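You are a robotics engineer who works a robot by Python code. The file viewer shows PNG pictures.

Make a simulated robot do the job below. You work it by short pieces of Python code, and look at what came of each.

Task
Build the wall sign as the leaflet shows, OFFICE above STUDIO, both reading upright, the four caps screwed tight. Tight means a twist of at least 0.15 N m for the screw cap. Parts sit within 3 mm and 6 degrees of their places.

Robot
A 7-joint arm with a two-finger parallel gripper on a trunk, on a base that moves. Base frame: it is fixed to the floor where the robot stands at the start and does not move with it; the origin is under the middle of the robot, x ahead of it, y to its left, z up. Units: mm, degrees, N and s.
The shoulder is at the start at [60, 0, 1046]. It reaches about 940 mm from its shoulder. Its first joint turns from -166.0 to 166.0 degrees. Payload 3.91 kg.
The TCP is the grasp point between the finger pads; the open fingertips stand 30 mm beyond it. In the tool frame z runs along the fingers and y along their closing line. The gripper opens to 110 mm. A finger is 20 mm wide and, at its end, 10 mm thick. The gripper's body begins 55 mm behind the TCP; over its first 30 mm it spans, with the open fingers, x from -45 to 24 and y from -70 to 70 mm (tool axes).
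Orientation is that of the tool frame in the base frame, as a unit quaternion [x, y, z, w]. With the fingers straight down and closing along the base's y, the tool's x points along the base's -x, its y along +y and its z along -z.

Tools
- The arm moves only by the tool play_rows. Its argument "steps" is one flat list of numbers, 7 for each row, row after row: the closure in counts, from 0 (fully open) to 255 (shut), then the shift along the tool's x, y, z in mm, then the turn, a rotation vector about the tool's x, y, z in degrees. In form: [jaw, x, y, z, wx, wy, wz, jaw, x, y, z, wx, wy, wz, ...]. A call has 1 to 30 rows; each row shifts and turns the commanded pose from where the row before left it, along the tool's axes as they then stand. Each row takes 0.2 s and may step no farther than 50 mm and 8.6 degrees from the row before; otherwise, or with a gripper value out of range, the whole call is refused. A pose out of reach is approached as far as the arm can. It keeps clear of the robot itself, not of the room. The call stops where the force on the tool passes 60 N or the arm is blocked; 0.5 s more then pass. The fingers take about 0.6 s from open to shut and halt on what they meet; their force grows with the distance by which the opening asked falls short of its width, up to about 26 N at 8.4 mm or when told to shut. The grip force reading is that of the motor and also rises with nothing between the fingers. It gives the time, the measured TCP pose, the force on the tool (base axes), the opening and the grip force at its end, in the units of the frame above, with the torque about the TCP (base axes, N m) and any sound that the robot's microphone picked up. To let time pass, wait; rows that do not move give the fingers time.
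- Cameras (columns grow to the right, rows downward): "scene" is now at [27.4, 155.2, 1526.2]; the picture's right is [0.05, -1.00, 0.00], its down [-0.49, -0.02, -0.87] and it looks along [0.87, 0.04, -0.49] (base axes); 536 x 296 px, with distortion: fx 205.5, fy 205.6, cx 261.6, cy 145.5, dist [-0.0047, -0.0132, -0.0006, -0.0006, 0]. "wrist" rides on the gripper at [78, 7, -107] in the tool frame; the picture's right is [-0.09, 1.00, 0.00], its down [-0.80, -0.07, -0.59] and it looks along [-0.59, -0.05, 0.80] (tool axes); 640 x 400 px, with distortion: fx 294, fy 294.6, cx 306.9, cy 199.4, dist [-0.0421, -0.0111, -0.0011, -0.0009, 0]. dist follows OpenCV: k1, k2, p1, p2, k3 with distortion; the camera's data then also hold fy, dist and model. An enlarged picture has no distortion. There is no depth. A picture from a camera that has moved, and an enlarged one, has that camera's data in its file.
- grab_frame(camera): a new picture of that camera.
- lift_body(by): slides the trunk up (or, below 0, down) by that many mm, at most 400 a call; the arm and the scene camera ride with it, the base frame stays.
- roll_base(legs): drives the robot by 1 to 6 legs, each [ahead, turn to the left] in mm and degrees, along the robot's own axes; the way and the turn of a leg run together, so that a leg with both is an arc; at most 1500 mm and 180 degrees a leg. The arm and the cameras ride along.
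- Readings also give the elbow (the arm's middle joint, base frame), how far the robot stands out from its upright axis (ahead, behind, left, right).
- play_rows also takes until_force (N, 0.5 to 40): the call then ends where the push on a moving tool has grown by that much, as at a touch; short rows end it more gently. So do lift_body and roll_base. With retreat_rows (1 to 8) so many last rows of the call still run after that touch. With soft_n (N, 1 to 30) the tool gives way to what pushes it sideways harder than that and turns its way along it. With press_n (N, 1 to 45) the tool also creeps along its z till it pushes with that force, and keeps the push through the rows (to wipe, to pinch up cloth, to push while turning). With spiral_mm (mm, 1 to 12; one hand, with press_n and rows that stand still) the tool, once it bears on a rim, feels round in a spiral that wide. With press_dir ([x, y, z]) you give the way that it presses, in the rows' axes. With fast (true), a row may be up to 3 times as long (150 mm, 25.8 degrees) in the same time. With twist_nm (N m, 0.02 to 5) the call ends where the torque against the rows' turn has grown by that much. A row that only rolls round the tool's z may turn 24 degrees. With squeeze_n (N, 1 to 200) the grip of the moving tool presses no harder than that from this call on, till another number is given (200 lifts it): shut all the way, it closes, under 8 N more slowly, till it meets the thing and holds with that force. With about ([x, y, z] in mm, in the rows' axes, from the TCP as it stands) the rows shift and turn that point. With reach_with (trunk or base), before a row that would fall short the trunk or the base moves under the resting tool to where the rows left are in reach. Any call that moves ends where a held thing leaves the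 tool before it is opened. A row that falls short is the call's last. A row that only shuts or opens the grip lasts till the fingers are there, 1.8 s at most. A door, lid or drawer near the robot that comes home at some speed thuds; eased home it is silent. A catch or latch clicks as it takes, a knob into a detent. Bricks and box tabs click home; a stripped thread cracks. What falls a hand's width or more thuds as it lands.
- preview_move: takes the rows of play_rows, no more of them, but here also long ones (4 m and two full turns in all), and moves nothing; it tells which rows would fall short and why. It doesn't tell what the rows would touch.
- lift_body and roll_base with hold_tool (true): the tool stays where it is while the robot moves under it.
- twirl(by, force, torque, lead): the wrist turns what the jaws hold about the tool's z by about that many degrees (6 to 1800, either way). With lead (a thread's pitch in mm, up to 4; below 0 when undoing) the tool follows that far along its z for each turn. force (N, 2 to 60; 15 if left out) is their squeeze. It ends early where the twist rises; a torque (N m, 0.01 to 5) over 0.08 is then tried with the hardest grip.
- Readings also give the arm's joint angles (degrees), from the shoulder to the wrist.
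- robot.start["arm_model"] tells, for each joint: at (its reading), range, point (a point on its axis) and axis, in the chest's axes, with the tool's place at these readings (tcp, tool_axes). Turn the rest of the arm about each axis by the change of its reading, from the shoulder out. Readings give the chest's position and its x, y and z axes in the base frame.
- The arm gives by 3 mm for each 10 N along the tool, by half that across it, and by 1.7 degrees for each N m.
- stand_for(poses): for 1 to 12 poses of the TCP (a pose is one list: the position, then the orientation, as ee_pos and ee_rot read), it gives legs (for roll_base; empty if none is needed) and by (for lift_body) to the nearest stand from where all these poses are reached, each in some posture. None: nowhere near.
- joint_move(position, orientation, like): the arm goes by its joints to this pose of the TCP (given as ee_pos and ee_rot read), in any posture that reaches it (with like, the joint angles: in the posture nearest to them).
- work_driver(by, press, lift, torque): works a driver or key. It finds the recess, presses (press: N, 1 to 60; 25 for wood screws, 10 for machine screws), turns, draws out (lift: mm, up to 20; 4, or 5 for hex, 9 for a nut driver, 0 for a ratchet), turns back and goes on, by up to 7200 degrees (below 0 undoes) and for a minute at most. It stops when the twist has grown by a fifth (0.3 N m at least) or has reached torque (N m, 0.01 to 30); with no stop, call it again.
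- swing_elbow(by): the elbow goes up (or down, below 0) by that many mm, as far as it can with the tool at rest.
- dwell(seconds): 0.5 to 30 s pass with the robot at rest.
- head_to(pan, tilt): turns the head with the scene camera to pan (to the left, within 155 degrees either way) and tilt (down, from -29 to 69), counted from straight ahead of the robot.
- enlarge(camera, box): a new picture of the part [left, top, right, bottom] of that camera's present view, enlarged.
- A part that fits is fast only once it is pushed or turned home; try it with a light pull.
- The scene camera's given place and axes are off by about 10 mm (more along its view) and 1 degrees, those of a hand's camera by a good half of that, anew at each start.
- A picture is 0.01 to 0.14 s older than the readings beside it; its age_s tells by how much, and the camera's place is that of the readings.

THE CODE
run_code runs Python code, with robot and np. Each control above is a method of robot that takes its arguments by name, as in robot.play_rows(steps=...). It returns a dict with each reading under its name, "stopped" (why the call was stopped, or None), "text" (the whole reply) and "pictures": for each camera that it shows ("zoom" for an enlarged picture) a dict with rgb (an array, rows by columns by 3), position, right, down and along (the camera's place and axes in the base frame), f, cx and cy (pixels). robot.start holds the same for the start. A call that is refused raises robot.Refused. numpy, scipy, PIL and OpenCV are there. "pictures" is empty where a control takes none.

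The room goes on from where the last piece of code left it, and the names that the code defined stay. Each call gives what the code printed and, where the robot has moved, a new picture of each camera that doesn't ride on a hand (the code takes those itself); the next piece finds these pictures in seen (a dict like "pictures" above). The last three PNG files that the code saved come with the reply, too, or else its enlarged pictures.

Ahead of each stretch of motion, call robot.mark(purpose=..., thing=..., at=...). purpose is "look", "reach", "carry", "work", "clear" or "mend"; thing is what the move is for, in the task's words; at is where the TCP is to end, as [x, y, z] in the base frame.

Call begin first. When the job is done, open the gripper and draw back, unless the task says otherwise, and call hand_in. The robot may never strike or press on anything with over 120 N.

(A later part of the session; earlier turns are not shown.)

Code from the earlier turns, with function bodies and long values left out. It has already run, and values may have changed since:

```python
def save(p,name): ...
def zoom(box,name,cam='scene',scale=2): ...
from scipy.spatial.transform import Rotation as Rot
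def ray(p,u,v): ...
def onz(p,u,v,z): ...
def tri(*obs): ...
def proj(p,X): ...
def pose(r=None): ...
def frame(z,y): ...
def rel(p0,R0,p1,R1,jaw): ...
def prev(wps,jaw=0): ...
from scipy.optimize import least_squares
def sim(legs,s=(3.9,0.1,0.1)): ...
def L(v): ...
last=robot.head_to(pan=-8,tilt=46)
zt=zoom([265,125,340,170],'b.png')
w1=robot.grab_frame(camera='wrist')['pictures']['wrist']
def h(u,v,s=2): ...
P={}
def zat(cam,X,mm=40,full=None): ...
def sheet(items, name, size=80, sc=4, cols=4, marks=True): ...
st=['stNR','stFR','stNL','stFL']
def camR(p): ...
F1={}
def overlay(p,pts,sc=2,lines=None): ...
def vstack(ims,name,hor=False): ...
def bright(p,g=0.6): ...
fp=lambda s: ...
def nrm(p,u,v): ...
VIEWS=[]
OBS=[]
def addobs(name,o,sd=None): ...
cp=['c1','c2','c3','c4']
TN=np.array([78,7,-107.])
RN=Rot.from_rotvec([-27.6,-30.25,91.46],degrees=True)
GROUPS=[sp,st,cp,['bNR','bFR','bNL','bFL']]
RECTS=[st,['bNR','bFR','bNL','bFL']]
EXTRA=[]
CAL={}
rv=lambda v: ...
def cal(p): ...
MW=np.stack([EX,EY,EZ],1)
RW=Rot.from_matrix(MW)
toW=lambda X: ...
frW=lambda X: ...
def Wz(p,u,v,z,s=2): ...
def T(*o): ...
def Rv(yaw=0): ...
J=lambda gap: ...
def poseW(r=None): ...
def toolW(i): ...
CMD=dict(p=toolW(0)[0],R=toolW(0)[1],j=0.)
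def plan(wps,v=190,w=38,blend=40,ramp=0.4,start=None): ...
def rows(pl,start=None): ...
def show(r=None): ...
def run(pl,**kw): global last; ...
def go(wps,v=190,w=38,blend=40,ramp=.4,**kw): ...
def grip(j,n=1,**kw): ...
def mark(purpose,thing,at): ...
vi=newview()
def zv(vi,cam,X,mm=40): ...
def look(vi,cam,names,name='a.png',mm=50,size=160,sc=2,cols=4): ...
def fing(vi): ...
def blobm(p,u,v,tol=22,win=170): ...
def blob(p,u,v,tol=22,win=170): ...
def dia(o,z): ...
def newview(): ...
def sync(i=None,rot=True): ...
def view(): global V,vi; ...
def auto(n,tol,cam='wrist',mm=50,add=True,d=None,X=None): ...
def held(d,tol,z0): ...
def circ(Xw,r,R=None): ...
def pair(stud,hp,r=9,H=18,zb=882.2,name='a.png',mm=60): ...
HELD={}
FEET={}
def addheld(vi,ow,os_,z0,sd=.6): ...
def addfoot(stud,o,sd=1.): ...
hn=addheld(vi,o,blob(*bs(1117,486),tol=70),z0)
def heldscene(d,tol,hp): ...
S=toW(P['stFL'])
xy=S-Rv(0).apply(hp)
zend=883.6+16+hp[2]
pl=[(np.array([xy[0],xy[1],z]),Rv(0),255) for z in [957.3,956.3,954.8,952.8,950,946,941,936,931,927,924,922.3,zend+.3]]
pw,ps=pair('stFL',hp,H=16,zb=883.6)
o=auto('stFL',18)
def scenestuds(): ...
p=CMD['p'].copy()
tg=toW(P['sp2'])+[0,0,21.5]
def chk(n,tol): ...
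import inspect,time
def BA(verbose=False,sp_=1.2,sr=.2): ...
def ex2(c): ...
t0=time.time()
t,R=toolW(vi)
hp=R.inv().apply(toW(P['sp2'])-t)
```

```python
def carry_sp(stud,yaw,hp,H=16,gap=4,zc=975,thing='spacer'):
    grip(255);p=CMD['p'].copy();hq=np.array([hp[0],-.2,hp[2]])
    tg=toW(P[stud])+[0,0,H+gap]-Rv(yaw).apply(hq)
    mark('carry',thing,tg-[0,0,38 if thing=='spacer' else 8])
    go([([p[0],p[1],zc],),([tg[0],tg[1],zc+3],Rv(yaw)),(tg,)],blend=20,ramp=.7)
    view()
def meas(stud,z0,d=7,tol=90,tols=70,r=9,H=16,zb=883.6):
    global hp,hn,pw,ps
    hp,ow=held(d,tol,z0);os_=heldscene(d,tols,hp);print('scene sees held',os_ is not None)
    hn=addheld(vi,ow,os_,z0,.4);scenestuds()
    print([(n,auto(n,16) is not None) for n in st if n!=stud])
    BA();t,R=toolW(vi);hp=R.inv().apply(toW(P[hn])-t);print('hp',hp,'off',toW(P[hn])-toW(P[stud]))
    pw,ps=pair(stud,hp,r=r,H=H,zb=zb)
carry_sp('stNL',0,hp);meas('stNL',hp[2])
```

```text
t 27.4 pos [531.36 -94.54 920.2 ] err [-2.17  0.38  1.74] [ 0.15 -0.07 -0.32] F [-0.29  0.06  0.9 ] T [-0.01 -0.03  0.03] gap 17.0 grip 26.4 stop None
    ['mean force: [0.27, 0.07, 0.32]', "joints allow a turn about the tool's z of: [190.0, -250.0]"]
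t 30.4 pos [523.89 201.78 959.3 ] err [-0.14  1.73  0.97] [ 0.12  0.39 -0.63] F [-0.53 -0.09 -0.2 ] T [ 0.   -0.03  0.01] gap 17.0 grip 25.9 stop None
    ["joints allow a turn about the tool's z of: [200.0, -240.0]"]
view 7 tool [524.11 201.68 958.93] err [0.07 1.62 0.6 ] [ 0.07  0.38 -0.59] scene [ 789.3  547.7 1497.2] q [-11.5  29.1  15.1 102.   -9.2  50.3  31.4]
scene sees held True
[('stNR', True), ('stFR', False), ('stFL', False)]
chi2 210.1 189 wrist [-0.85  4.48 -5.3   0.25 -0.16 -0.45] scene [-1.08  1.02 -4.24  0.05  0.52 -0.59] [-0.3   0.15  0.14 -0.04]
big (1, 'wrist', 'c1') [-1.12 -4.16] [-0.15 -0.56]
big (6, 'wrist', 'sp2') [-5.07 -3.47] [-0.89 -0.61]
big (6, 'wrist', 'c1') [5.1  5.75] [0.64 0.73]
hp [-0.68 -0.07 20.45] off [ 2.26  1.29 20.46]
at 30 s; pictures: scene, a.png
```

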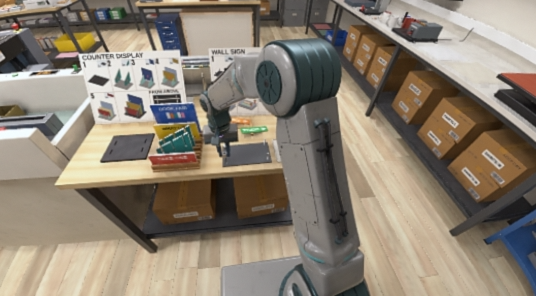

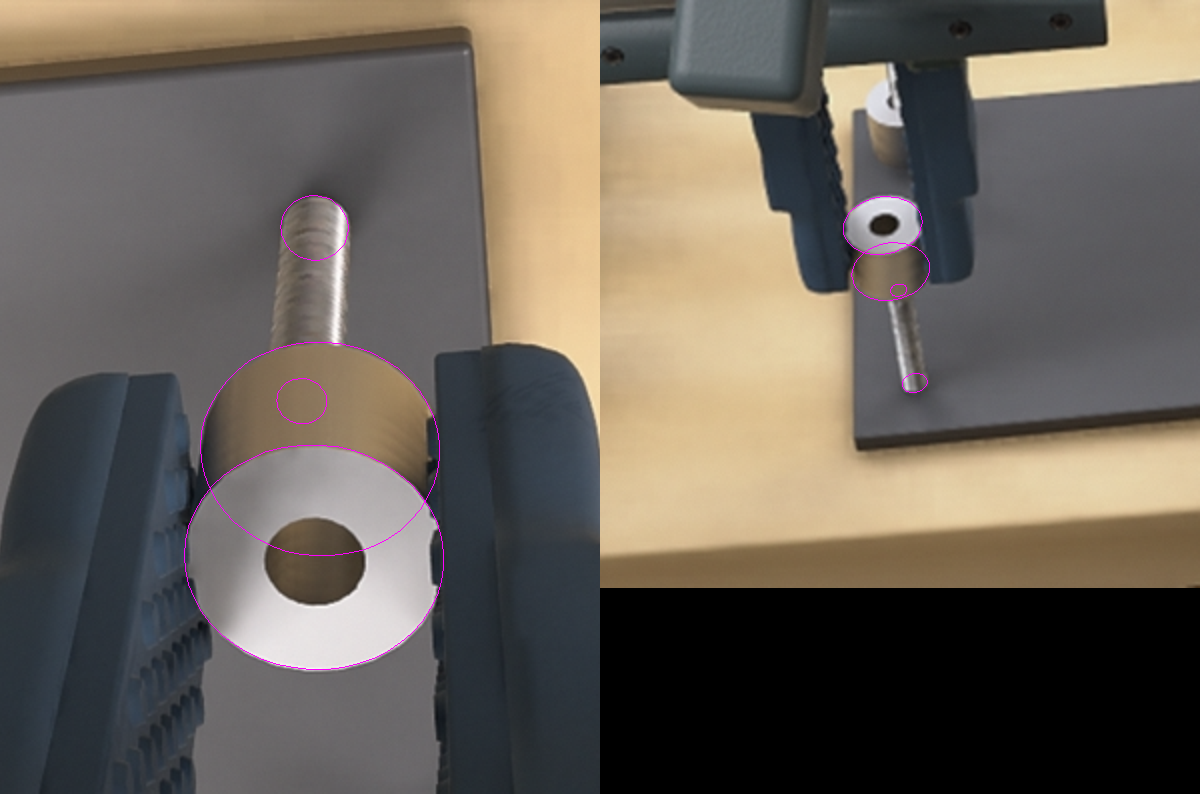

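```python
OBS[:]=[x for x in OBS if x[:3]!=(6,'wrist','c1')]
_blob=blob
def blob(p,u,v,tol=22,win=170):
    o=_blob(p,u,v,tol,win);xs,ys=blobm(p,u,v,tol,win);H,W=p['rgb'].shape[:2]
    if xs.min()<2 or ys.min()<2 or xs.max()>W-3 or ys.max()>H-3:p['area']=0
    return o
addfoot('stNL',(pw,*h(315+340,195.5)))
BA();t,R=toolW(6);HELD[hn]=(vi,R.inv().apply(toW(P['sp2'])-t)[2],.4);BA()
def offs(stud,H=16):
    global hp
    t,R=toolW(vi);hp=R.inv().apply(toW(P[hn])-t);off=t+R.apply(hp+[0,0,H])-toW(P[stud]);print('hp',hp,'bottom off',off,'tool err',t-CMD['p']);return off,t-CMD['p']
off,err=offs('stNL')
def slide(off,err,k=.5):
    p=CMD['p'].copy();q=p-off+k*err
    zs=np.r_[np.linspace(p[2],q[2]+1,4)[1:],q[2]-np.array([.7,2.7,6,11,16,21,26,30,32.5,34])]
    mark('carry','spacer',[q[0],q[1],zs[-1]])
    return run([(np.array([q[0],q[1],z]),CMD['R'],255) for z in zs],until_force=5)
slide(off,err,.4);view();pw,ps=pair('stNL',hp,H=16,zb=883.6)
```

```text
chi2 48.6 189 wrist [-1.04  4.32 -5.24  0.29 -0.11 -0.45] scene [-0.88 -0.48 -4.29 -0.05  0.51 -0.62] [-0.3   0.13  0.   -0.05]
chi2 48.3 189 wrist [-1.07  4.31 -5.15  0.29 -0.11 -0.45] scene [-0.82 -0.43 -4.2  -0.05  0.51 -0.63] [-0.3   0.19  0.   -0.04]
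hp [-1.2  -0.15 21.34] bottom off [2.78 1.37 3.83] tool err [0.46 1.29 0.73]
t 33.4 pos [521.99 198.5  922.3 ] err [ 0.55 -0.7   1.51] [ 0.19  0.31 -0.63] F [-0.63  2.38  0.7 ] T [0.06 0.02 0.  ] gap 17.0 grip 25.7 stop None
    ["joints allow a turn about the tool's z of: [200.0, -240.0]"]
view 8 tool [521.98 198.8  921.38] err [ 0.54 -0.4   0.59] [ 0.18  0.3  -0.6 ] scene [ 789.6  547.7 1497.2] q [-12.   32.   14.2 104.3 -10.1  45.1  32. ]
at 33 s; pictures: scene, a.png
```

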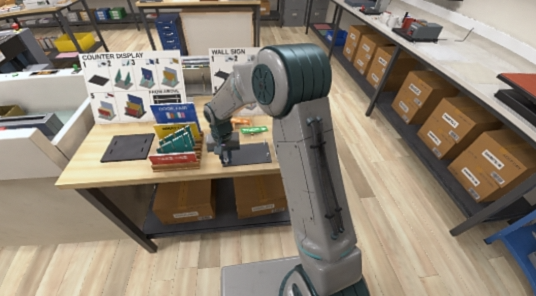

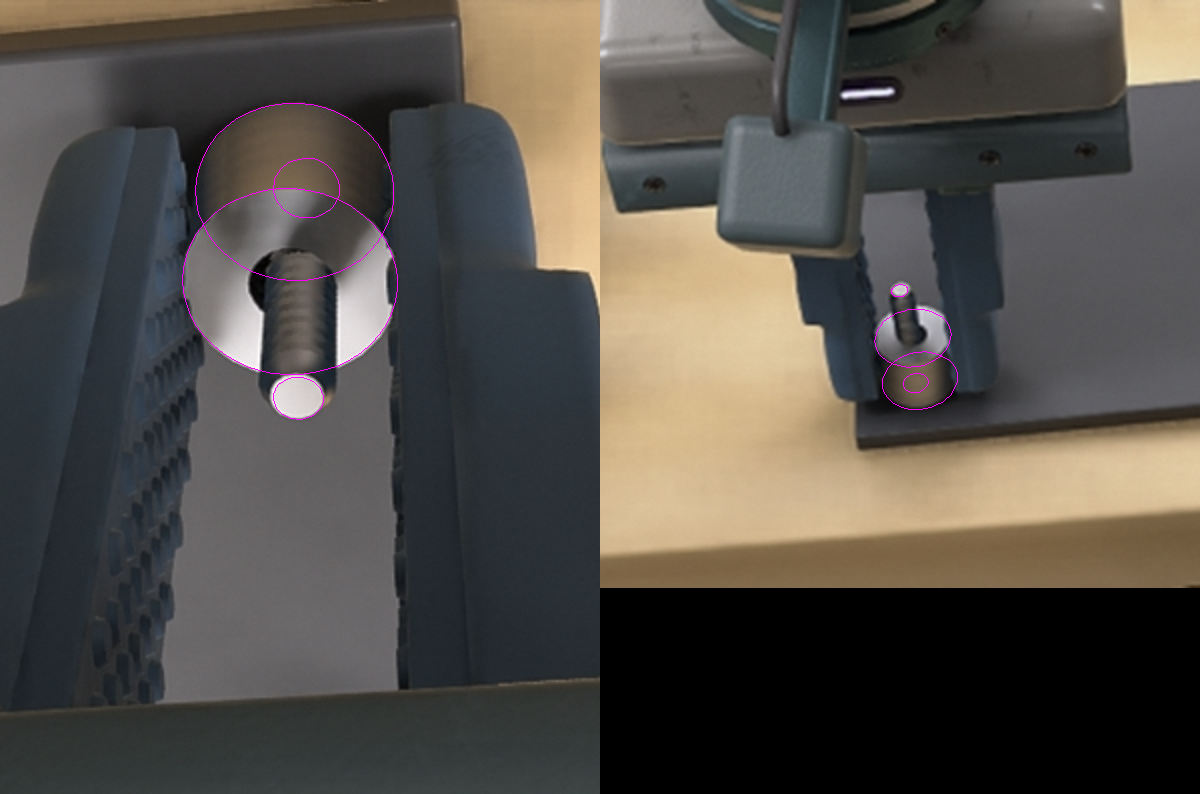

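```python
auto('stNL',18);scenestuds();BA();t,R=toolW(vi);print(t-CMD['p'])
CMD['p']=CMD['p']+[.55,-.4,.7];CMD['R']=rv([.18,.27,-.5])*CMD['R']
def release(gap,thing,zc=968):
    p=CMD['p'].copy();mark('clear',thing,[p[0],p[1],zc]);grip(J(gap));return p
p=release(30,'spacer')
tg=toW(P['sp3'])+[0,0,21.7]
mark('reach','spacer',tg)
go([([p[0],p[1],968],),([tg[0],tg[1],968],Rv(0)),(tg,)],blend=20,ramp=.7,v=220)
view();hp=chk('sp3',90)
```

```text
chi2 50.4 201 wrist [-1.06  4.32 -5.16  0.29 -0.11 -0.46] scene [-0.81 -0.38 -4.2  -0.05  0.51 -0.63] [-0.3   0.18  0.   -0.04]
[ 0.67 -0.29  0.68]
t 34.0 pos [521.95 198.3  921.5 ] err [-0.04 -0.5   0.01] [ 0.01  0.04 -0.13] F [ 0.31  0.04 -0.2 ] T [0.   0.   0.01] gap 30.6 grip 0.1 stop None
    ['mean force: [1.25, 0.51, -0.02]', "joints allow a turn about the tool's z of: [200.0, -240.0]"]
t 37.5 pos [ 537.76 -192.66  921.6 ] err [1.39 3.26 2.37] [-0.16  0.02 -0.05] F [-0.33 -0.14 -0.2 ] T [ 0.   -0.03 -0.02] gap 30.6 grip 0.0 stop None
    ["joints allow a turn about the tool's z of: [240.0, -200.0]"]
view 9 tool [ 537.87 -192.47  921.23] err [1.51 3.45 2.  ] [-0.13  0.03 -0.12] scene [ 789.1  547.7 1496.9] q [ 28.8  33.1   8.3 101.6  -6.5  45.8 -16.9]
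sp3 in tool [ 0.49 -2.02 23.71]
at 37 s; pictures: scene, a.png
```

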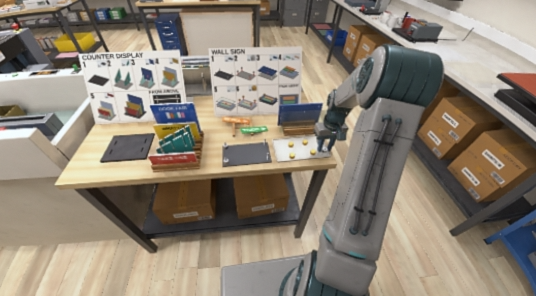

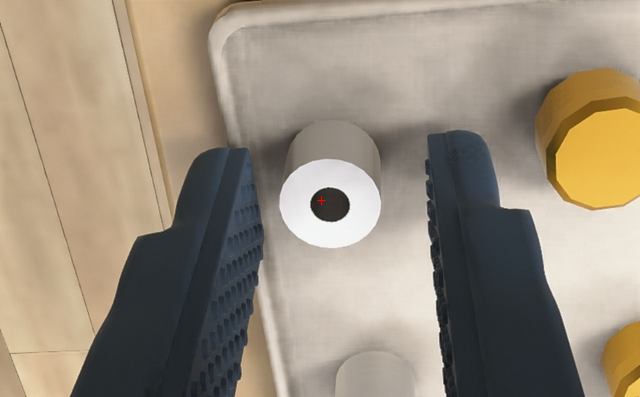

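```python
print([auto(n,t_,mm=70) is not None for n,t_ in(('c1',24),('c2',24),('c3',20),('c4',22),('sp4',80),('stFR',18))]);scenestuds()
BA();t,R=toolW(vi);hp=R.inv().apply(toW(P['sp3'])-t);print(hp,t-CMD['p'])
K9={}
K9['rl']=zv(vi,'scene',frW([690,-70,945]),140);K9['rr']=zv(vi,'scene',frW([690,-190,945]),140)
K9['of']=zv(vi,'scene',frW([780,150,890]),60);K9['stu']=zv(vi,'scene',frW([700,75,890]),60)
vstack([overlay(bright(K9[k],.8),[]) for k in('rl','rr')],'a.png');vstack([overlay(K9[k],[]) for k in('of','stu')],'b.png')
```

```text
[True, True, True, False, False, False]
chi2 54.8 219 wrist [-1.09  4.3  -5.22  0.31 -0.11 -0.47] scene [-0.56 -0.34 -4.02 -0.04  0.48 -0.66] [-0.3   0.19  0.02 -0.04]
[ 1.02 -1.93 22.81] [1.1  2.38 1.44]
at 37 s; pictures: a.png, b.png
```

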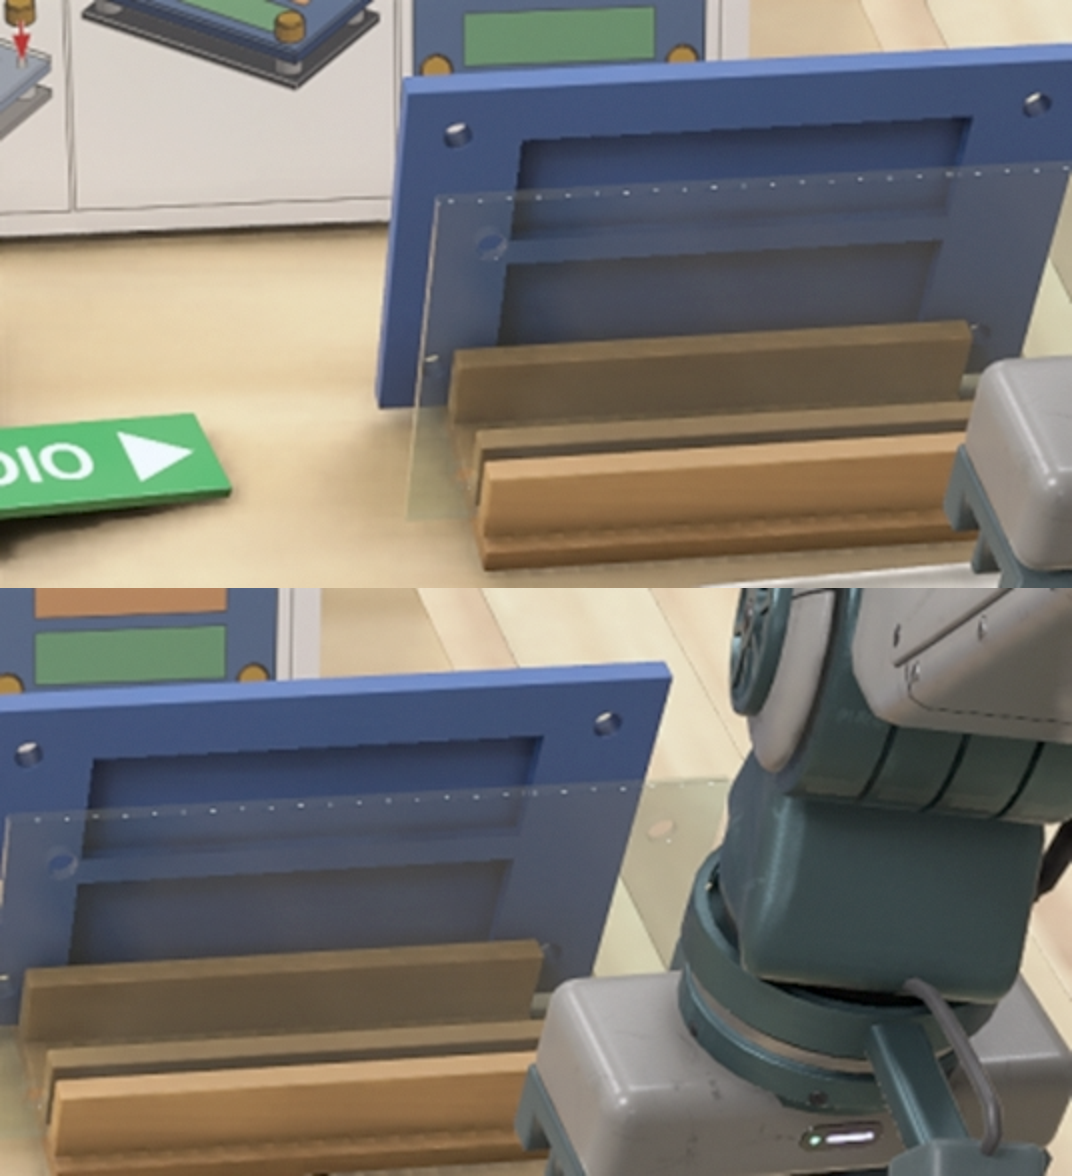

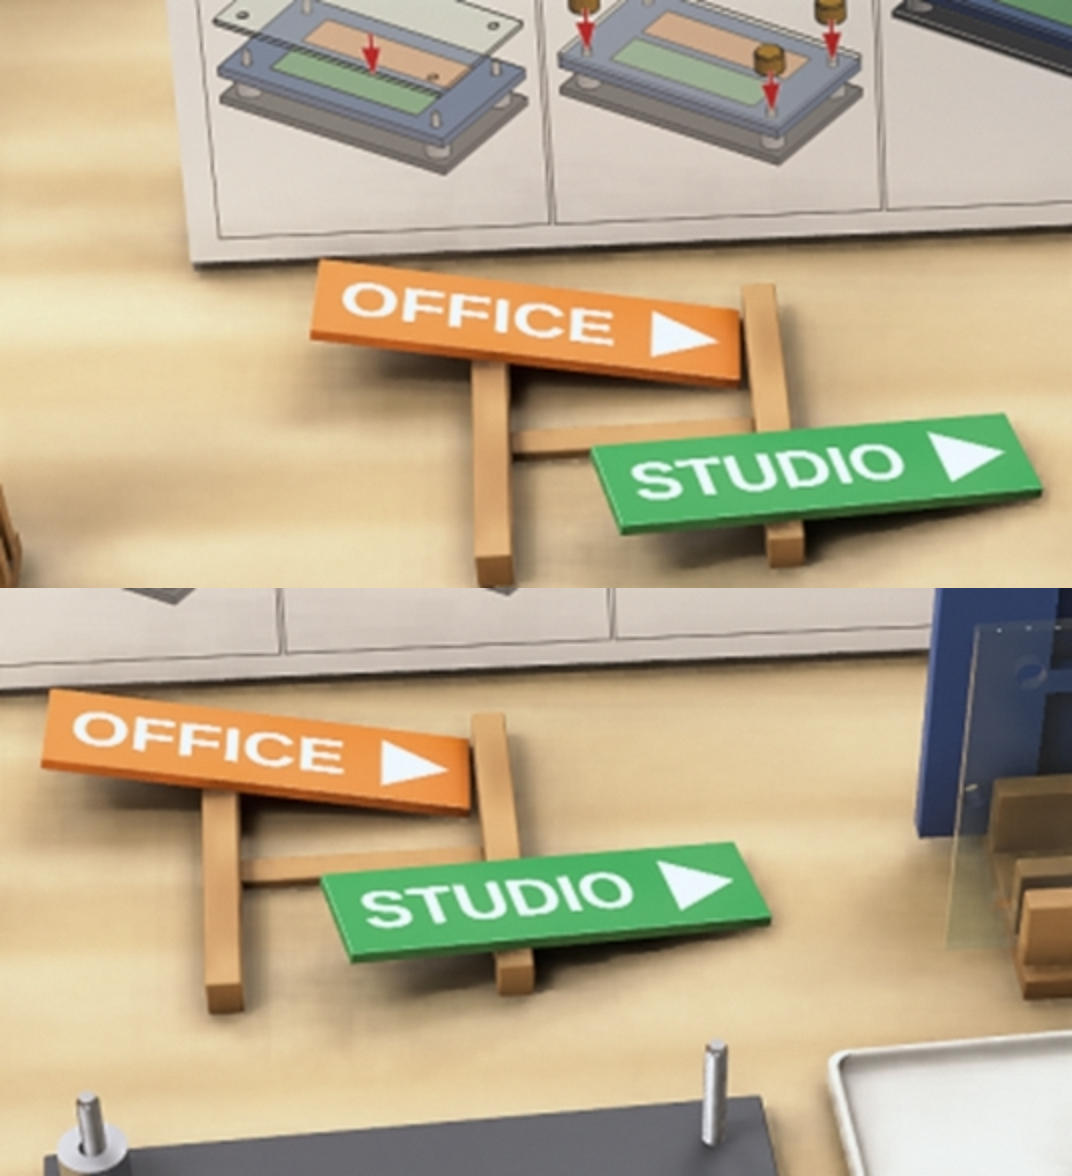

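```python
TOL=dict(c1=24,c2=24,c3=20,c4=22,sp4=80,stFR=18,stNR=18)
def grasp(n,others):
    grip(255);view();print([auto(m,TOL[m],mm=70) is not None for m in others]);BA()
    t,R=toolW(vi);z0=R.inv().apply(toW(P[n])-t)[2]
    hp,o=held(7 if n[0]=='s' else 18.2,90 if n[0]=='s' else 24,z0);print('held',hp);return hp
def carry_sp(stud,yaw,hp,H=16,gap=4,zc=975,thing='spacer'):
    p=CMD['p'].copy()
    tg=toW(P[stud])+[0,0,H+gap]-Rv(yaw).apply(hp)
    mark('carry',thing,tg-[0,0,38 if thing=='spacer' else 8])
    go([([p[0],p[1],zc],),([tg[0],tg[1],zc+3],Rv(yaw)),(tg,)],blend=20,ramp=.7)
    view()
hp=grasp('sp3',['c1','c2','c3'])
carry_sp('stFR',0,hp);meas('stFR',hp[2])
```

```text
t 38.0 pos [ 537.86 -192.68  921.3 ] err [1.49 3.24 2.07] [-0.16  0.02  0.36] F [0.63 0.07 0.8 ] T [-0.   -0.01  0.  ] gap 16.2 grip 26.0 stop None
    ['mean force: [-0.04, 0.16, 0.03]', "joints allow a turn about the tool's z of: [240.0, -200.0]"]
view 10 tool [ 537.23 -193.32  921.22] err [0.86 2.6  1.99] [-0.13  0.01  0.36] scene [ 789.1  547.6 1496.8] q [ 28.9  33.1   8.5 101.6  -6.6  45.7 -17.3]
[True, True, True]
chi2 57.0 231 wrist [-1.14  4.34 -5.22  0.32 -0.12 -0.47] scene [-0.69 -0.4  -4.02 -0.04  0.49 -0.65] [-0.3   0.19  0.01 -0.04]
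held [ 0.9  -0.12 22.74]
t 40.8 pos [601.98  39.86 961.4 ] err [-1.3  -0.21  0.51] [-0.16  0.02  0.36] F [0.41 0.02 0.6 ] T [ 0.01 -0.02  0.03] gap 16.2 grip 26.6 stop None
    ["joints allow a turn about the tool's z of: [210.0, -220.0]"]
view 11 tool [602.76  40.86 962.13] err [-0.52  0.79  1.24] [-0.16 -0.03  0.37] scene [ 789.2  547.5 1497.5] q [ 5.2 33.3 12.7 93.7 -8.8 53.9 10.5]
scene sees held True
[('stNR', False), ('stNL', False), ('stFL', True)]
chi2 60.9 243 wrist [-1.13  4.33 -5.22  0.32 -0.12 -0.47] scene [-0.75 -0.37 -3.98 -0.04  0.49 -0.65] [-0.3   0.19  0.02 -0.04]
hp [ 0.93 -0.15 22.74] off [-1.3   0.86 21.39]
at 41 s; pictures: scene, a.png
```

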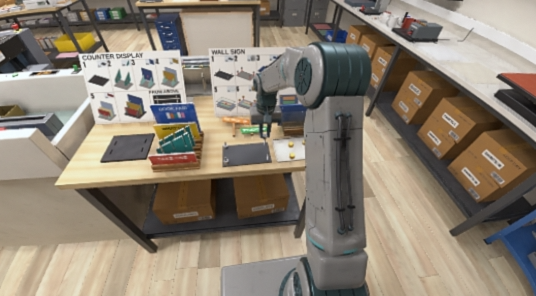

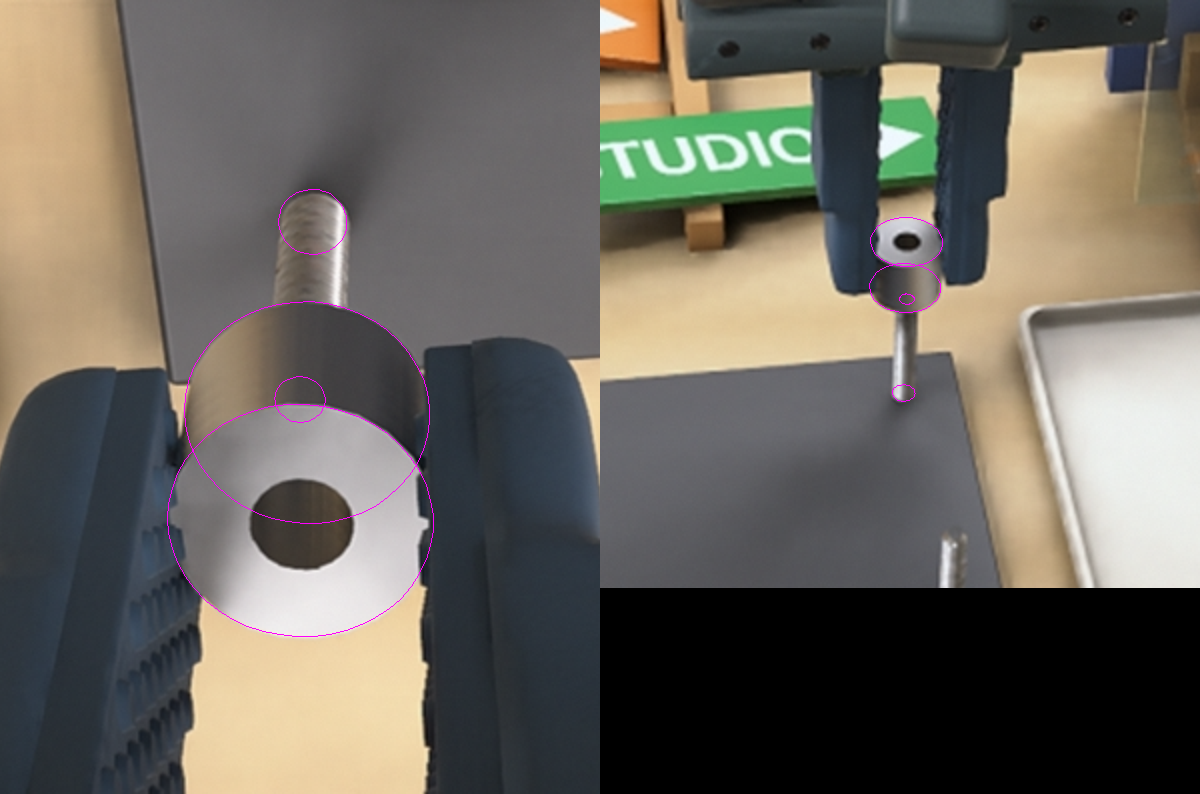

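```python
addfoot('stFR',(pw,*h(314+340,194)));BA();off,err=offs('stFR')
slide(off,err,.5);view();pw,ps=pair('stFR',hp,H=16,zb=883.6)
```

```text
chi2 61.2 245 wrist [-1.15  4.33 -5.18  0.33 -0.12 -0.46] scene [-0.68 -0.37 -3.93 -0.04  0.49 -0.65] [-0.3   0.22  0.01 -0.04]
hp [ 0.96 -0.15 22.7 ] bottom off [-1.46  0.86  5.4 ] tool err [-1.29  0.95  1.25]
t 43.8 pos [604.11  41.77 923.  ] err [0.01 2.09 0.88] [-0.16  0.02  0.36] F [ 0.33 -0.37  0.4 ] T [ 0.02 -0.    0.02] gap 16.2 grip 25.5 stop None
    ["joints allow a turn about the tool's z of: [210.0, -220.0]"]
view 12 tool [604.34  41.57 922.36] err [0.24 1.88 0.24] [-0.16  0.04  0.35] scene [ 789.2  547.7 1497.5] q [ 4.5 36.9 11.9 94.7 -9.6 49.3 11.2]
at 44 s; pictures: scene, a.png
```

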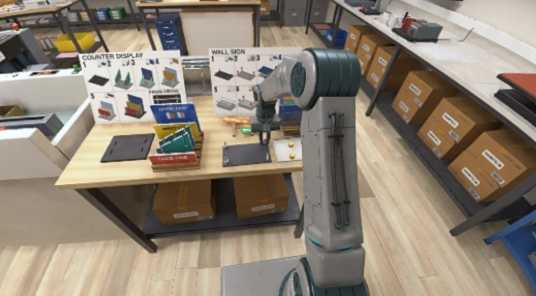

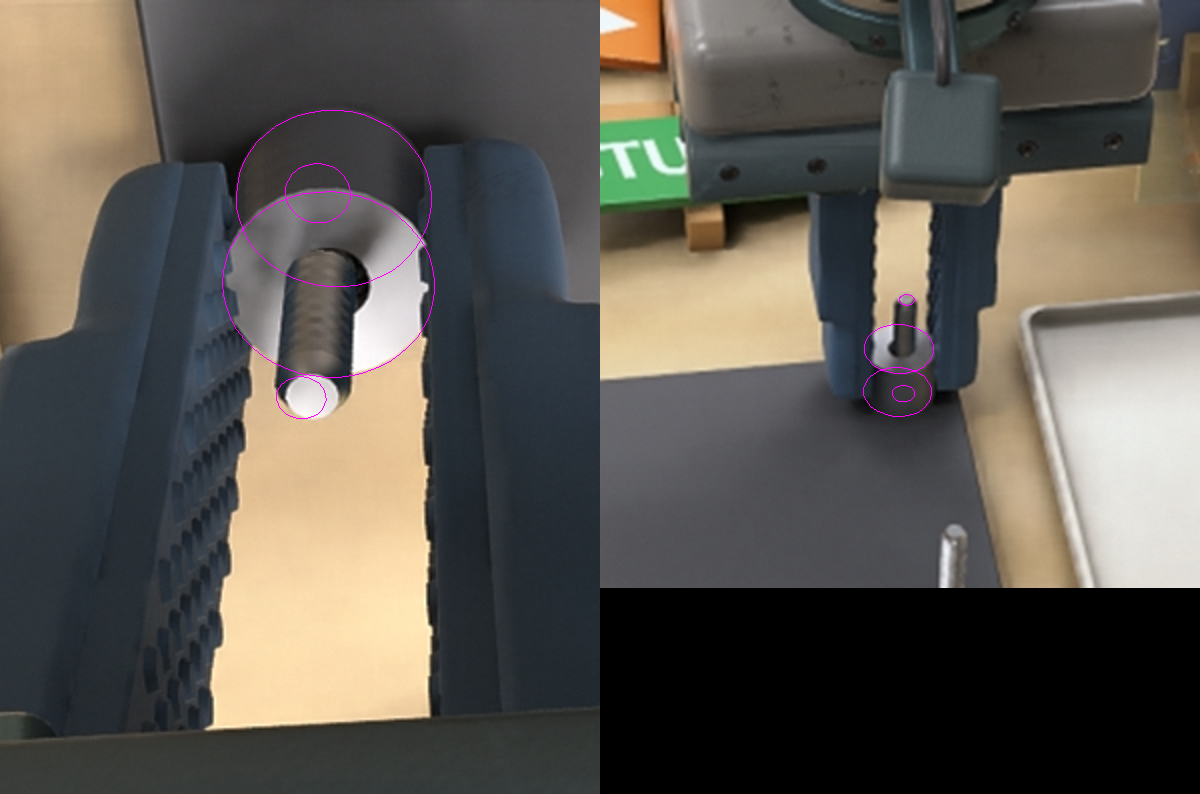

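```python
auto('stFR',18);scenestuds();BA()
def pnp(obs,p0,R0,prior=None,extra=None,verbose=True):
    # obs: (pic,u,v,model point); pose in W
    cs=[cal(o[0]) for o in obs]
    def f(x):
        p=np.array(p0)+x[:3];R=rv(x[3:6])*R0
        r=[proj(c,frW(p+R.apply(o[3](x[6:]) if callable(o[3]) else o[3])))[0]-o[1:3] for c,o in zip(cs,obs)]
        r=[a/(o[4] if len(o)>4 else .6) for a,o in zip(r,obs)]
        if prior is not None:r.append(x/np.array(prior))
        if extra:r.append(np.atleast_1d(extra(p,R,x[6:])))
        return np.concatenate(r)
    so=least_squares(f,np.zeros(6 if prior is None else len(prior)));sd=np.sqrt(np.diag(np.linalg.inv(so.jac.T@so.jac)))
    if verbose:print('pnp',np.array(p0)+so.x[:3],so.x[3:],'sd',sd,'res',so.fun.round(1))
    pnp.x=so.x
    return np.array(p0)+so.x[:3],rv(so.x[3:6])*R0
I=Rot.identity()
rl,rr=K9['rl'],K9['rr']
# model: front face centre, x depth, y left, z up
ob=[(rl,*h(457,134),[0,80,40]),(rl,*h(1037,104),[0,-80,40]),(rl,*h(432,362),[0,80,-40],1),(rl,*h(979,333),[0,-80,-40],1),(rl,*h(409,94),[0,95,55]),(rl,*h(381,409),[0,95,-55]),(rr,*h(671,677-588),[0,-95,55]),
 (rl,*h(402,79),lambda e:[8+e[0],95,55]),(rr,*h(664,662-588),lambda e:[8+e[0],-95,55])]
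BL=pnp(ob,[712,-132,942],I,[50,50,50,.2,3,5,5])
ob2=[(rl,*h(490,244),[0,80,40]),(rr,*h(662,829-588),[0,-80,40]),(rl,*h(438,204),[0,95,55],1),(rl,*h(408,520),[0,95,-55],1),(F1[1,'scene'],*h(1018,102),[0,-95,55],1),(F1[1,'scene'],*h(926,417),[0,-95,-55],1.5),(F1[1,'scene'],*h(885,379),[0,-80,-40],1.5)]
CL=pnp(ob2,[662,-130,BL[0][2]],I,[50,50,.5,.2,3,5])
```

```text
chi2 63.2 255 wrist [-1.15  4.32 -5.18  0.33 -0.12 -0.47] scene [-0.7  -0.32 -3.98 -0.04  0.48 -0.66] [-0.3   0.22  0.01 -0.04]
pnp [ 713.44 -131.68  938.52] [-0.21  0.04 -1.74 -1.51] sd [1.   0.42 0.79 0.13 0.3  0.21 0.44] res [ 1.   1.7 -1.5  1.2  1.4  1.6 -1.   0.2 -1.4 -1.2 -1.1 -0.8  0.9 -1.2  1.2 -0.5  0.6 -0.2  0.   0.  -0.1 -1.1  0.  -0.3 -0.3]
pnp [ 665.38 -130.52  938.81] [-0.25  0.23 -1.76] sd [0.62 0.3  0.46 0.14 0.39 0.23] res [ 1.   0.7 -0.5  1.   0.3 -1.4 -0.1 -0.3 -0.7 -0.9 -0.4 -0.1 -0.2  0.3  0.1 -0.   0.6 -1.2  0.1 -0.4]
at 44 s; pictures: 226_zoom.png, 227_zoom.png, 228_zoom.png
```

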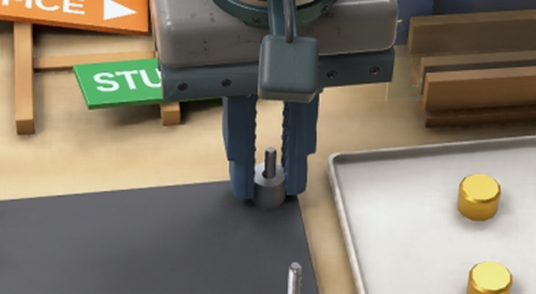

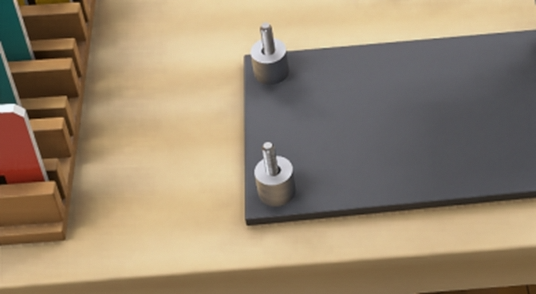

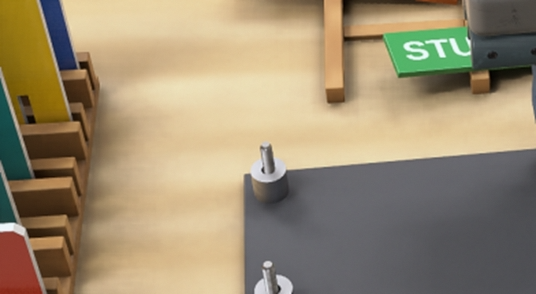

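```python
t,R=toolW(vi);print(t-CMD['p'])
CMD['p']=CMD['p']+[0,1.2,.8];CMD['R']=rv([-.1,0,.2])*CMD['R']
p=release(31,'spacer')
tg=toW(P['sp4'])+[0,0,21.5]
mark('reach','spacer',tg)
go([([p[0],p[1],968],),([tg[0],tg[1],968],Rv(0)),(tg,)],blend=20,ramp=.7)
view();hp=chk('sp4',90)
```

```text
[0.17 1.07 0.3 ]
t 44.4 pos [604.11  41.77 922.9 ] err [ 0.01  0.89 -0.02] [-0.06  0.02  0.16] F [ 0.88 -0.18  0.6 ] T [-0.02  0.   -0.03] gap 30.9 grip 0.1 stop None
    ['mean force: [0.25, 0.02, 0.22]', "joints allow a turn about the tool's z of: [210.0, -220.0]"]
t 47.1 pos [ 591.63 -192.85  918.6 ] err [-0.54 -1.07 -0.82] [ 0.    0.   -0.05] F [0.   0.51 0.3 ] T [ 0.03  0.03 -0.03] gap 30.9 grip 0.1 stop None
    ["joints allow a turn about the tool's z of: [230.0, -190.0]"]
view 13 tool [ 592.01 -193.11  918.27] err [-0.16 -1.33 -1.15] [ 0.04 -0.   -0.08] scene [ 789.2  547.5 1497.5] q [ 26.5  39.5   8.9  90.   -7.1  51.  -14.9]
sp4 in tool [ 0.06  1.75 20.35]
at 47 s; pictures: scene, a.png
```

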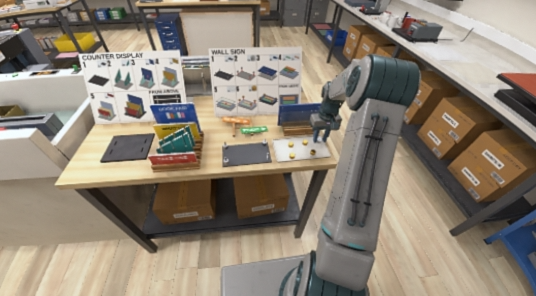

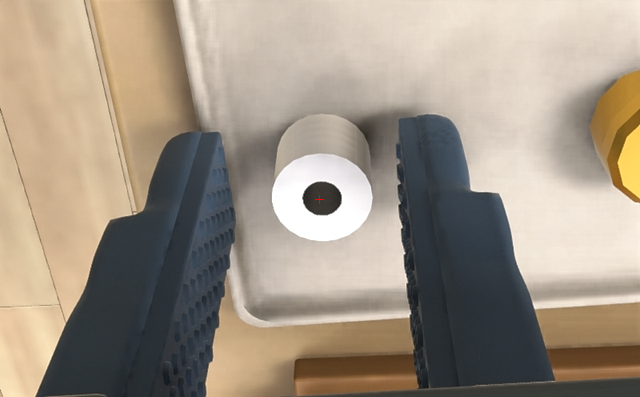

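```python
print([auto(m,TOL[m],mm=70) is not None for m in cp])
hp=grasp('sp4',cp)
carry_sp('stNR',0,hp);print([auto(m,TOL[m],mm=70) is not None for m in cp]);meas('stNR',hp[2])
```

```text
[False, True, True, True]
t 47.7 pos [ 591.4  -193.01  918.6 ] err [-0.77 -1.23 -0.82] [ 0.    0.   -0.05] F [-0.25  0.26  0.6 ] T [ 0.03  0.   -0.02] gap 15.8 grip 26.3 stop None
    ['mean force: [0.02, 0.0, 0.0]', "joints allow a turn about the tool's z of: [230.0, -190.0]"]
view 14 tool [ 591.78 -193.24  918.21] err [-0.39 -1.46 -1.21] [ 0.02 -0.   -0.08] scene [ 789.1  547.6 1497.5] q [ 26.5  39.5   8.8  90.1  -7.2  51.  -14.9]
[False, True, True, True]
chi2 68.6 281 wrist [-1.14  4.27 -5.27  0.34 -0.1  -0.47] scene [-0.45 -0.56 -4.   -0.06  0.46 -0.66] [-0.3   0.22  0.04 -0.03]
held [-1.02 -0.11 20.64]
t 50.5 pos [524.01  42.06 958.7 ] err [2.48 1.9  0.05] [ 0.    0.   -0.05] F [-0.12 -0.08 -1.  ] T [ 0.01 -0.03  0.01] gap 15.8 grip 26.0 stop None
    ["joints allow a turn about the tool's z of: [220.0, -230.0]"]
view 15 tool [523.52  41.64 959.1 ] err [1.98 1.47 0.46] [ 0.04  0.05 -0.1 ] scene [ 789.2  547.3 1496.6] q [  6.9  23.7  14.2 110.7  -7.7  46.5  11.6]
[True, True, True, True]
scene sees held True
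[('stFR', False), ('stNL', True), ('stFL', True)]
chi2 74.3 303 wrist [-1.25  4.29 -5.35  0.39 -0.11 -0.47] scene [-0.64 -0.95 -3.88 -0.09  0.47 -0.66] [-0.31  0.23  0.06 -0.03]
hp [-1.01 -0.13 20.63] off [ 1.06  0.93 20.96]
at 50 s; pictures: scene, a.png
```

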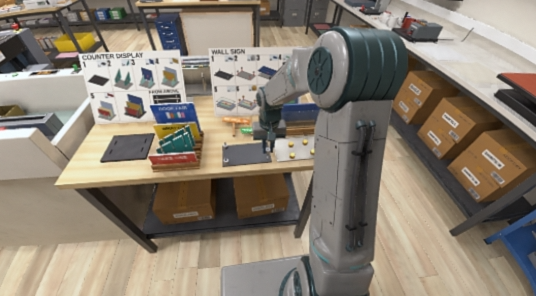

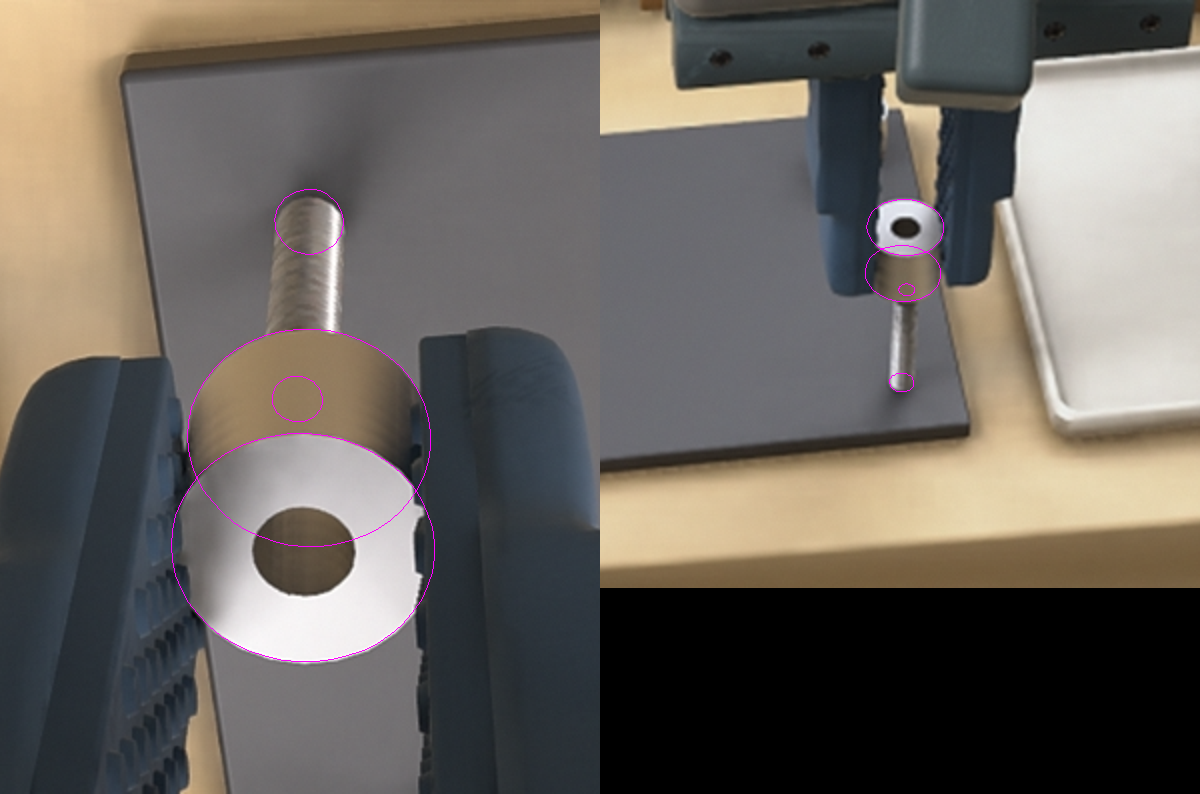

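```python
addfoot('stNR',(pw,*h(309+340,196)));BA();off,err=offs('stNR')
slide(off,err,.4);view();pw,ps=pair('stNR',hp,H=16,zb=883.6)
auto('stNR',18);print([auto(m,TOL[m],mm=70) is not None for m in cp]);scenestuds();BA();t,R=toolW(vi);print(t-CMD['p'])
for n in st+cp+['bNR']:print(n,toW(P[n]))
```

```text
chi2 77.5 305 wrist [-1.26  4.28 -5.33  0.39 -0.1  -0.47] scene [-0.52 -0.91 -3.85 -0.09  0.46 -0.66] [-0.31  0.23  0.04 -0.03]
hp [-1.   -0.14 20.61] bottom off [0.98 1.01 4.93] tool err [1.2  1.07 0.86]
t 53.5 pos [521.31  39.86 921.4 ] err [0.28 0.28 1.34] [ 0.07 -0.09 -0.05] F [-0.56  0.73  2.4 ] T [ 0.05 -0.02 -0.01] gap 15.8 grip 25.8 stop None
    ["joints allow a turn about the tool's z of: [220.0, -230.0]"]
view 16 tool [521.8   39.84 920.98] err [0.76 0.26 0.91] [ 0.09 -0.09 -0.09] scene [ 789.2  547.8 1496.6] q [  6.1  27.3  13.1 112.7  -9.   40.8  12.6]
[True, False, False, False]
chi2 83.2 319 wrist [-1.26  4.27 -5.3   0.39 -0.1  -0.47] scene [-0.49 -1.07 -3.83 -0.09  0.46 -0.65] [-0.3   0.24  0.03 -0.03]
[0.03 0.92 0.17]
stNR [522.73  40.06 918.06]
stFR [602.54  40.01 918.05]
stNL [522.83 200.02 918.06]
stFL [602.65 199.97 918.06]
c1 [524.11 -58.72 896.04]
c2 [584.85 -67.68 896.04]
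c3 [ 532.55 -146.49  896.04]
c4 [ 589.66 -129.99  896.04]
bNR [507.35  25.31 884.25]
at 54 s; pictures: scene, a.png
```

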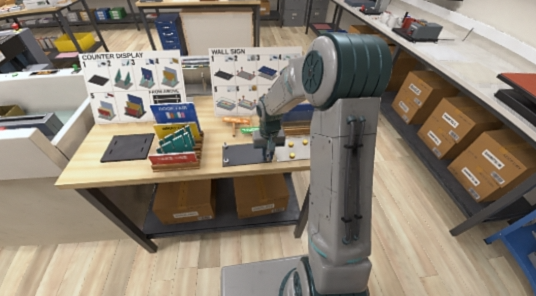

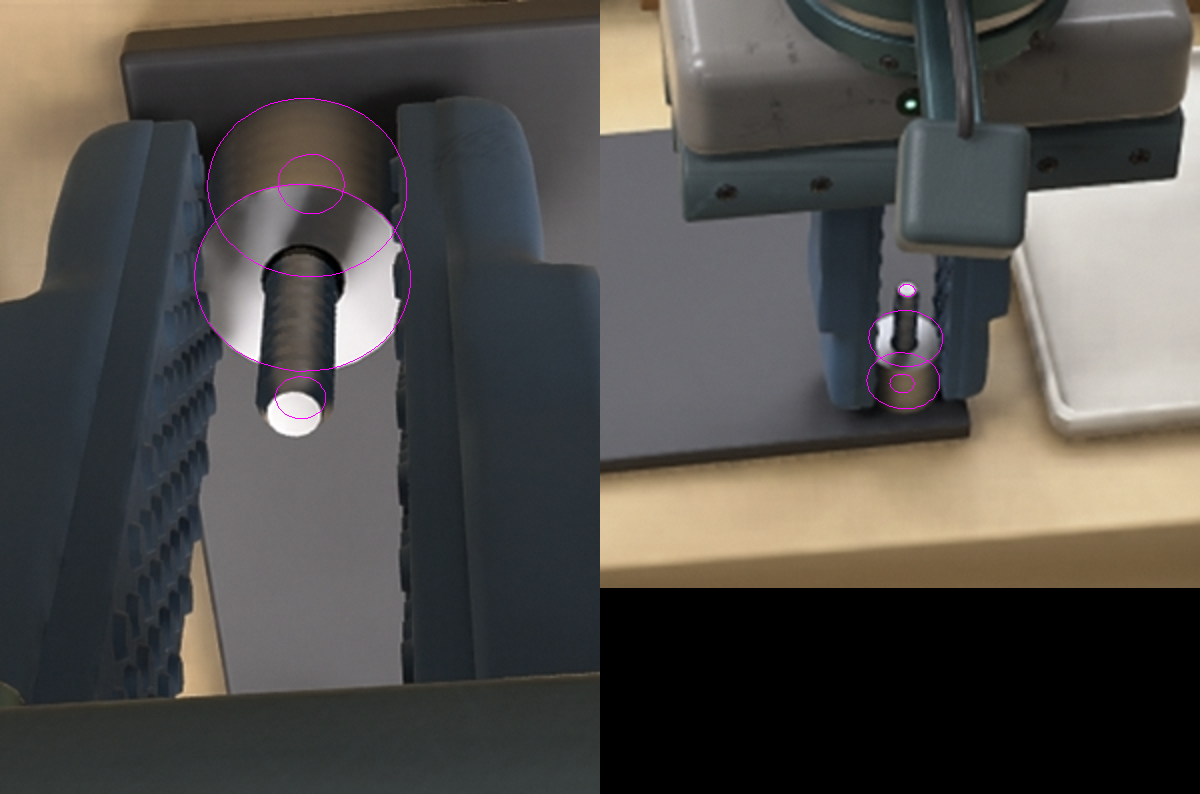

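```python
of=K9['of']
for n,q,z in [('OF FL',(320,260),905),('OF NL',(310,331),905),('OF FR',(739,308),884),('OF NR',(740,380),884),('ST FL',(591,448),895),('ST NL',(620,527),895),('ST FR',(1004,413),885),('ST NR',(1043,490),885),
  ('railL near',(494,557),891),('railL near bot',(495,585),880),('railR near',(787,540),891),('railR far',(757,285),891),('leaf',(195,266),880)]:
    print(n,Wz(of,*q,z))
# finger profile on the plane x=+10 (tool), +y finger, from view 0
def intool(p,u,v,ax,val):
    t,R=toolW(p['view']);o,d=ray(cal(p),u,v);o=R.inv().apply(toW(o)-t);d=R.inv().apply(d@MW);return o+d*(val-o[ax])/d[ax]
for q in [(555,181),(585,179),(615,188),(645,225),(695,301),(730,308),(770,312),(805,350),(850,420),(900,467),(960,540),(1030,628)]:
    print(intool(F1[1,'wrist'],*h(*q),0,9.5)-[0,55,0])
print('bench edge',Wz(zt,0,585,880),Wz(w1,1100,207,880),Wz(w1,700,218,880))
```

```text
OF FL [785.55 209.89 905.  ]
OF NL [753.23 212.8  905.  ]
OF FR [775.42  88.92 884.  ]
OF NR [742.45  91.64 884.  ]
ST FL [705.11 136.45 895.  ]
ST NL [671.75 130.56 895.  ]
ST FR [717.87  17.68 885.  ]
ST NR [683.96  11.64 885.  ]
railL near [668.14 165.19 891.  ]
railL near bot [668.73 165.81 880.  ]
railR near [665.52  85.59 891.  ]
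railR far [776.88  83.22 891.  ]
leaf [819.38 250.29 880.  ]
[ 9.5   4.2  31.17]
[ 9.5   7.22 31.12]
[ 9.5   9.45 28.51]
[ 9.5   9.65 19.9 ]
[9.5  9.05 4.63]
[ 9.5  11.48  3.  ]
[ 9.5  14.44  1.86]
[ 9.5  14.74 -4.7 ]
[  9.5   13.83 -15.29]
[  9.5   14.64 -21.77]
[  9.5   14.64 -30.62]
[  9.5   14.5  -39.85]
bench edge [477.72  70.34 880.  ] [482.61 279.84 880.  ] [473.52  -1.96 880.  ]
at 54 s; pictures: none, as the robot has not moved
```

```python
AM=robot.start['arm_model'];Aq=np.array(AM['at']);Ap=np.array(AM['point']);Aa=np.array(AM['axis']);Aa/=np.linalg.norm(Aa,axis=1)[:,None];Arange=np.array(AM['range'])
def fk(q):
    M=np.eye(3);t=np.zeros(3);pts=[];axs=[]
    for i in range(7):
        pts.append(M@Ap[i]+t);axs.append(M@Aa[i]);Ri=Rot.from_rotvec(Aa[i]*np.radians(q[i]-Aq[i])).as_matrix()
        t=t+M@(Ap[i]-Ri@Ap[i]);M=M@Ri
    return M@np.array(AM['tcp'])+t,Rot.from_matrix(M@np.array(AM['tool_axes']).T),np.array(pts),np.array(axs)
def ik(q,p,R,it=30):
    q=np.array(q,float)
    for _ in range(it):
        a,A,pts,axs=fk(q);e=np.r_[(p-a)/300,(R*A.inv()).as_rotvec()]
        if np.linalg.norm(e)<1e-4:break
        Jm=np.vstack([np.cross(axs,a-pts).T/300,axs.T]);dq=Jm.T@np.linalg.solve(Jm@Jm.T+1e-3*np.eye(6),e)
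        q=np.clip(q+np.degrees(dq),Arange[:,0],Arange[:,1])
    return q,np.linalg.norm(e)
CH=toW(last['chest position']);print(CH,fk(last['joint angles'])[0]+CH,poseW()[0])
def Rh(s,pitch=0):return rv([0,pitch,0])*frame([1,0,0],[0,0,s])
def seq(s):
    Rp=Rv(90*s-1.75);Rf=Rh(s)
    mid=frame([1,0,-1],[0,1,0])
    return [([523,40,1000],Rv(0)),([717,-132,1060],Rp),([717,-132,1003],Rp),([717,-132,1130],Rp),([600,0,1100],mid),([497,120,990],Rf),([497,120,903],Rf),([450,120,903],Rf),([480,120,1000],Rf),([620,120,1020],Rv(0)),([764,151,960],Rv(0)),([764,151,915],Rv(0))]
def test(wps,c=(0,0),hd=0,dz=0):
    Rb=rv([0,0,-hd]);out=[(Rb.apply(np.array(p)-[c[0],c[1],dz]),Rb*R) for p,R in wps]
    return prev([(frW(p),RW*R) for p,R in out],255)
for c,hd,dz in [((0,0),0,0),((0,0),0,110),((40,0),0,110),((91,-52),-60,0),((91,-52),-60,60),((91,-52),-60,110)]:
    for s in(1,-1):print(c,hd,dz,s,test(seq(s),c,hd,dz)[:170])
```

```text
[   1.66    2.11 1045.5 ] [521.78  38.9  921.58] [521.31  39.86 921.4 ]
(0, 0) 0 0 1 would fall short: row 6, 7, 8, 9, 10 (row 6: joint 4 at its end (1 is at the shoulder); short by 70.0 mm and 35.0 degrees; another posture of the arm reaches the last pos
(0, 0) 0 0 -1 would fall short: row 6, 7, 8, 9, 10 (row 6: joint 4 at its end (1 is at the shoulder); short by 44.0 mm and 22.0 degrees; another posture of the arm reaches the last pos
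(0, 0) 0 110 1 would fall short: row 10 (row 10: joint 4 at its end (1 is at the shoulder); short by 134.0 mm and 114.0 degrees; another posture of the arm reaches the last pose; with r
(0, 0) 0 110 -1 every row is in reach
(40, 0) 0 110 1 would fall short: row 6, 7, 8, 9, 10 (row 6: joint 4 at its end (1 is at the shoulder); short by 121.0 mm and 61.0 degrees; another posture of the arm reaches the last po
(40, 0) 0 110 -1 would fall short: row 6, 7, 8, 9, 10 (row 6: joint 4 at its end (1 is at the shoulder); short by 106.0 mm and 54.0 degrees; another posture of the arm reaches the last po
(91, -52) -60 0 1 would fall short: row 6, 7, 8, 9, 10 (row 6: joint 4, 7 at its end (1 is at the shoulder); short by 97.0 mm and 49.0 degrees; another posture of the arm reaches the last 
(91, -52) -60 0 -1 would fall short: row 7, 8, 9 (row 7: the arm would meet the robot's body; short by 7.0 mm and 0.0 degrees; another posture of the arm reaches the last pose; with reach_w
(91, -52) -60 60 1 would fall short: row 6, 7, 8, 9, 10 (row 6: joint 4, 7 at its end (1 is at the shoulder); short by 113.0 mm and 57.0 degrees; another posture of the arm reaches the last
(91, -52) -60 60 -1 would fall short: row 7, 8, 9 (row 7: the arm would meet the robot's body; short by 68.0 mm and 0.0 degrees; another posture of the arm reaches the last pose; with reach_
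(91, -52) -60 110 1 would fall short: row 6, 7, 8, 9, 10 (row 6: joint 4 at its end (1 is at the shoulder); short by 116.0 mm and 59.0 degrees; another posture of the arm reaches the last po
(91, -52) -60 110 -1 would fall short: row 6, 7, 8, 9 (row 6: the arm would meet the robot's body; short by 9.0 mm and 4.0 degrees; another posture of the arm reaches the last pose; with reac
at 54 s; pictures: scene
```

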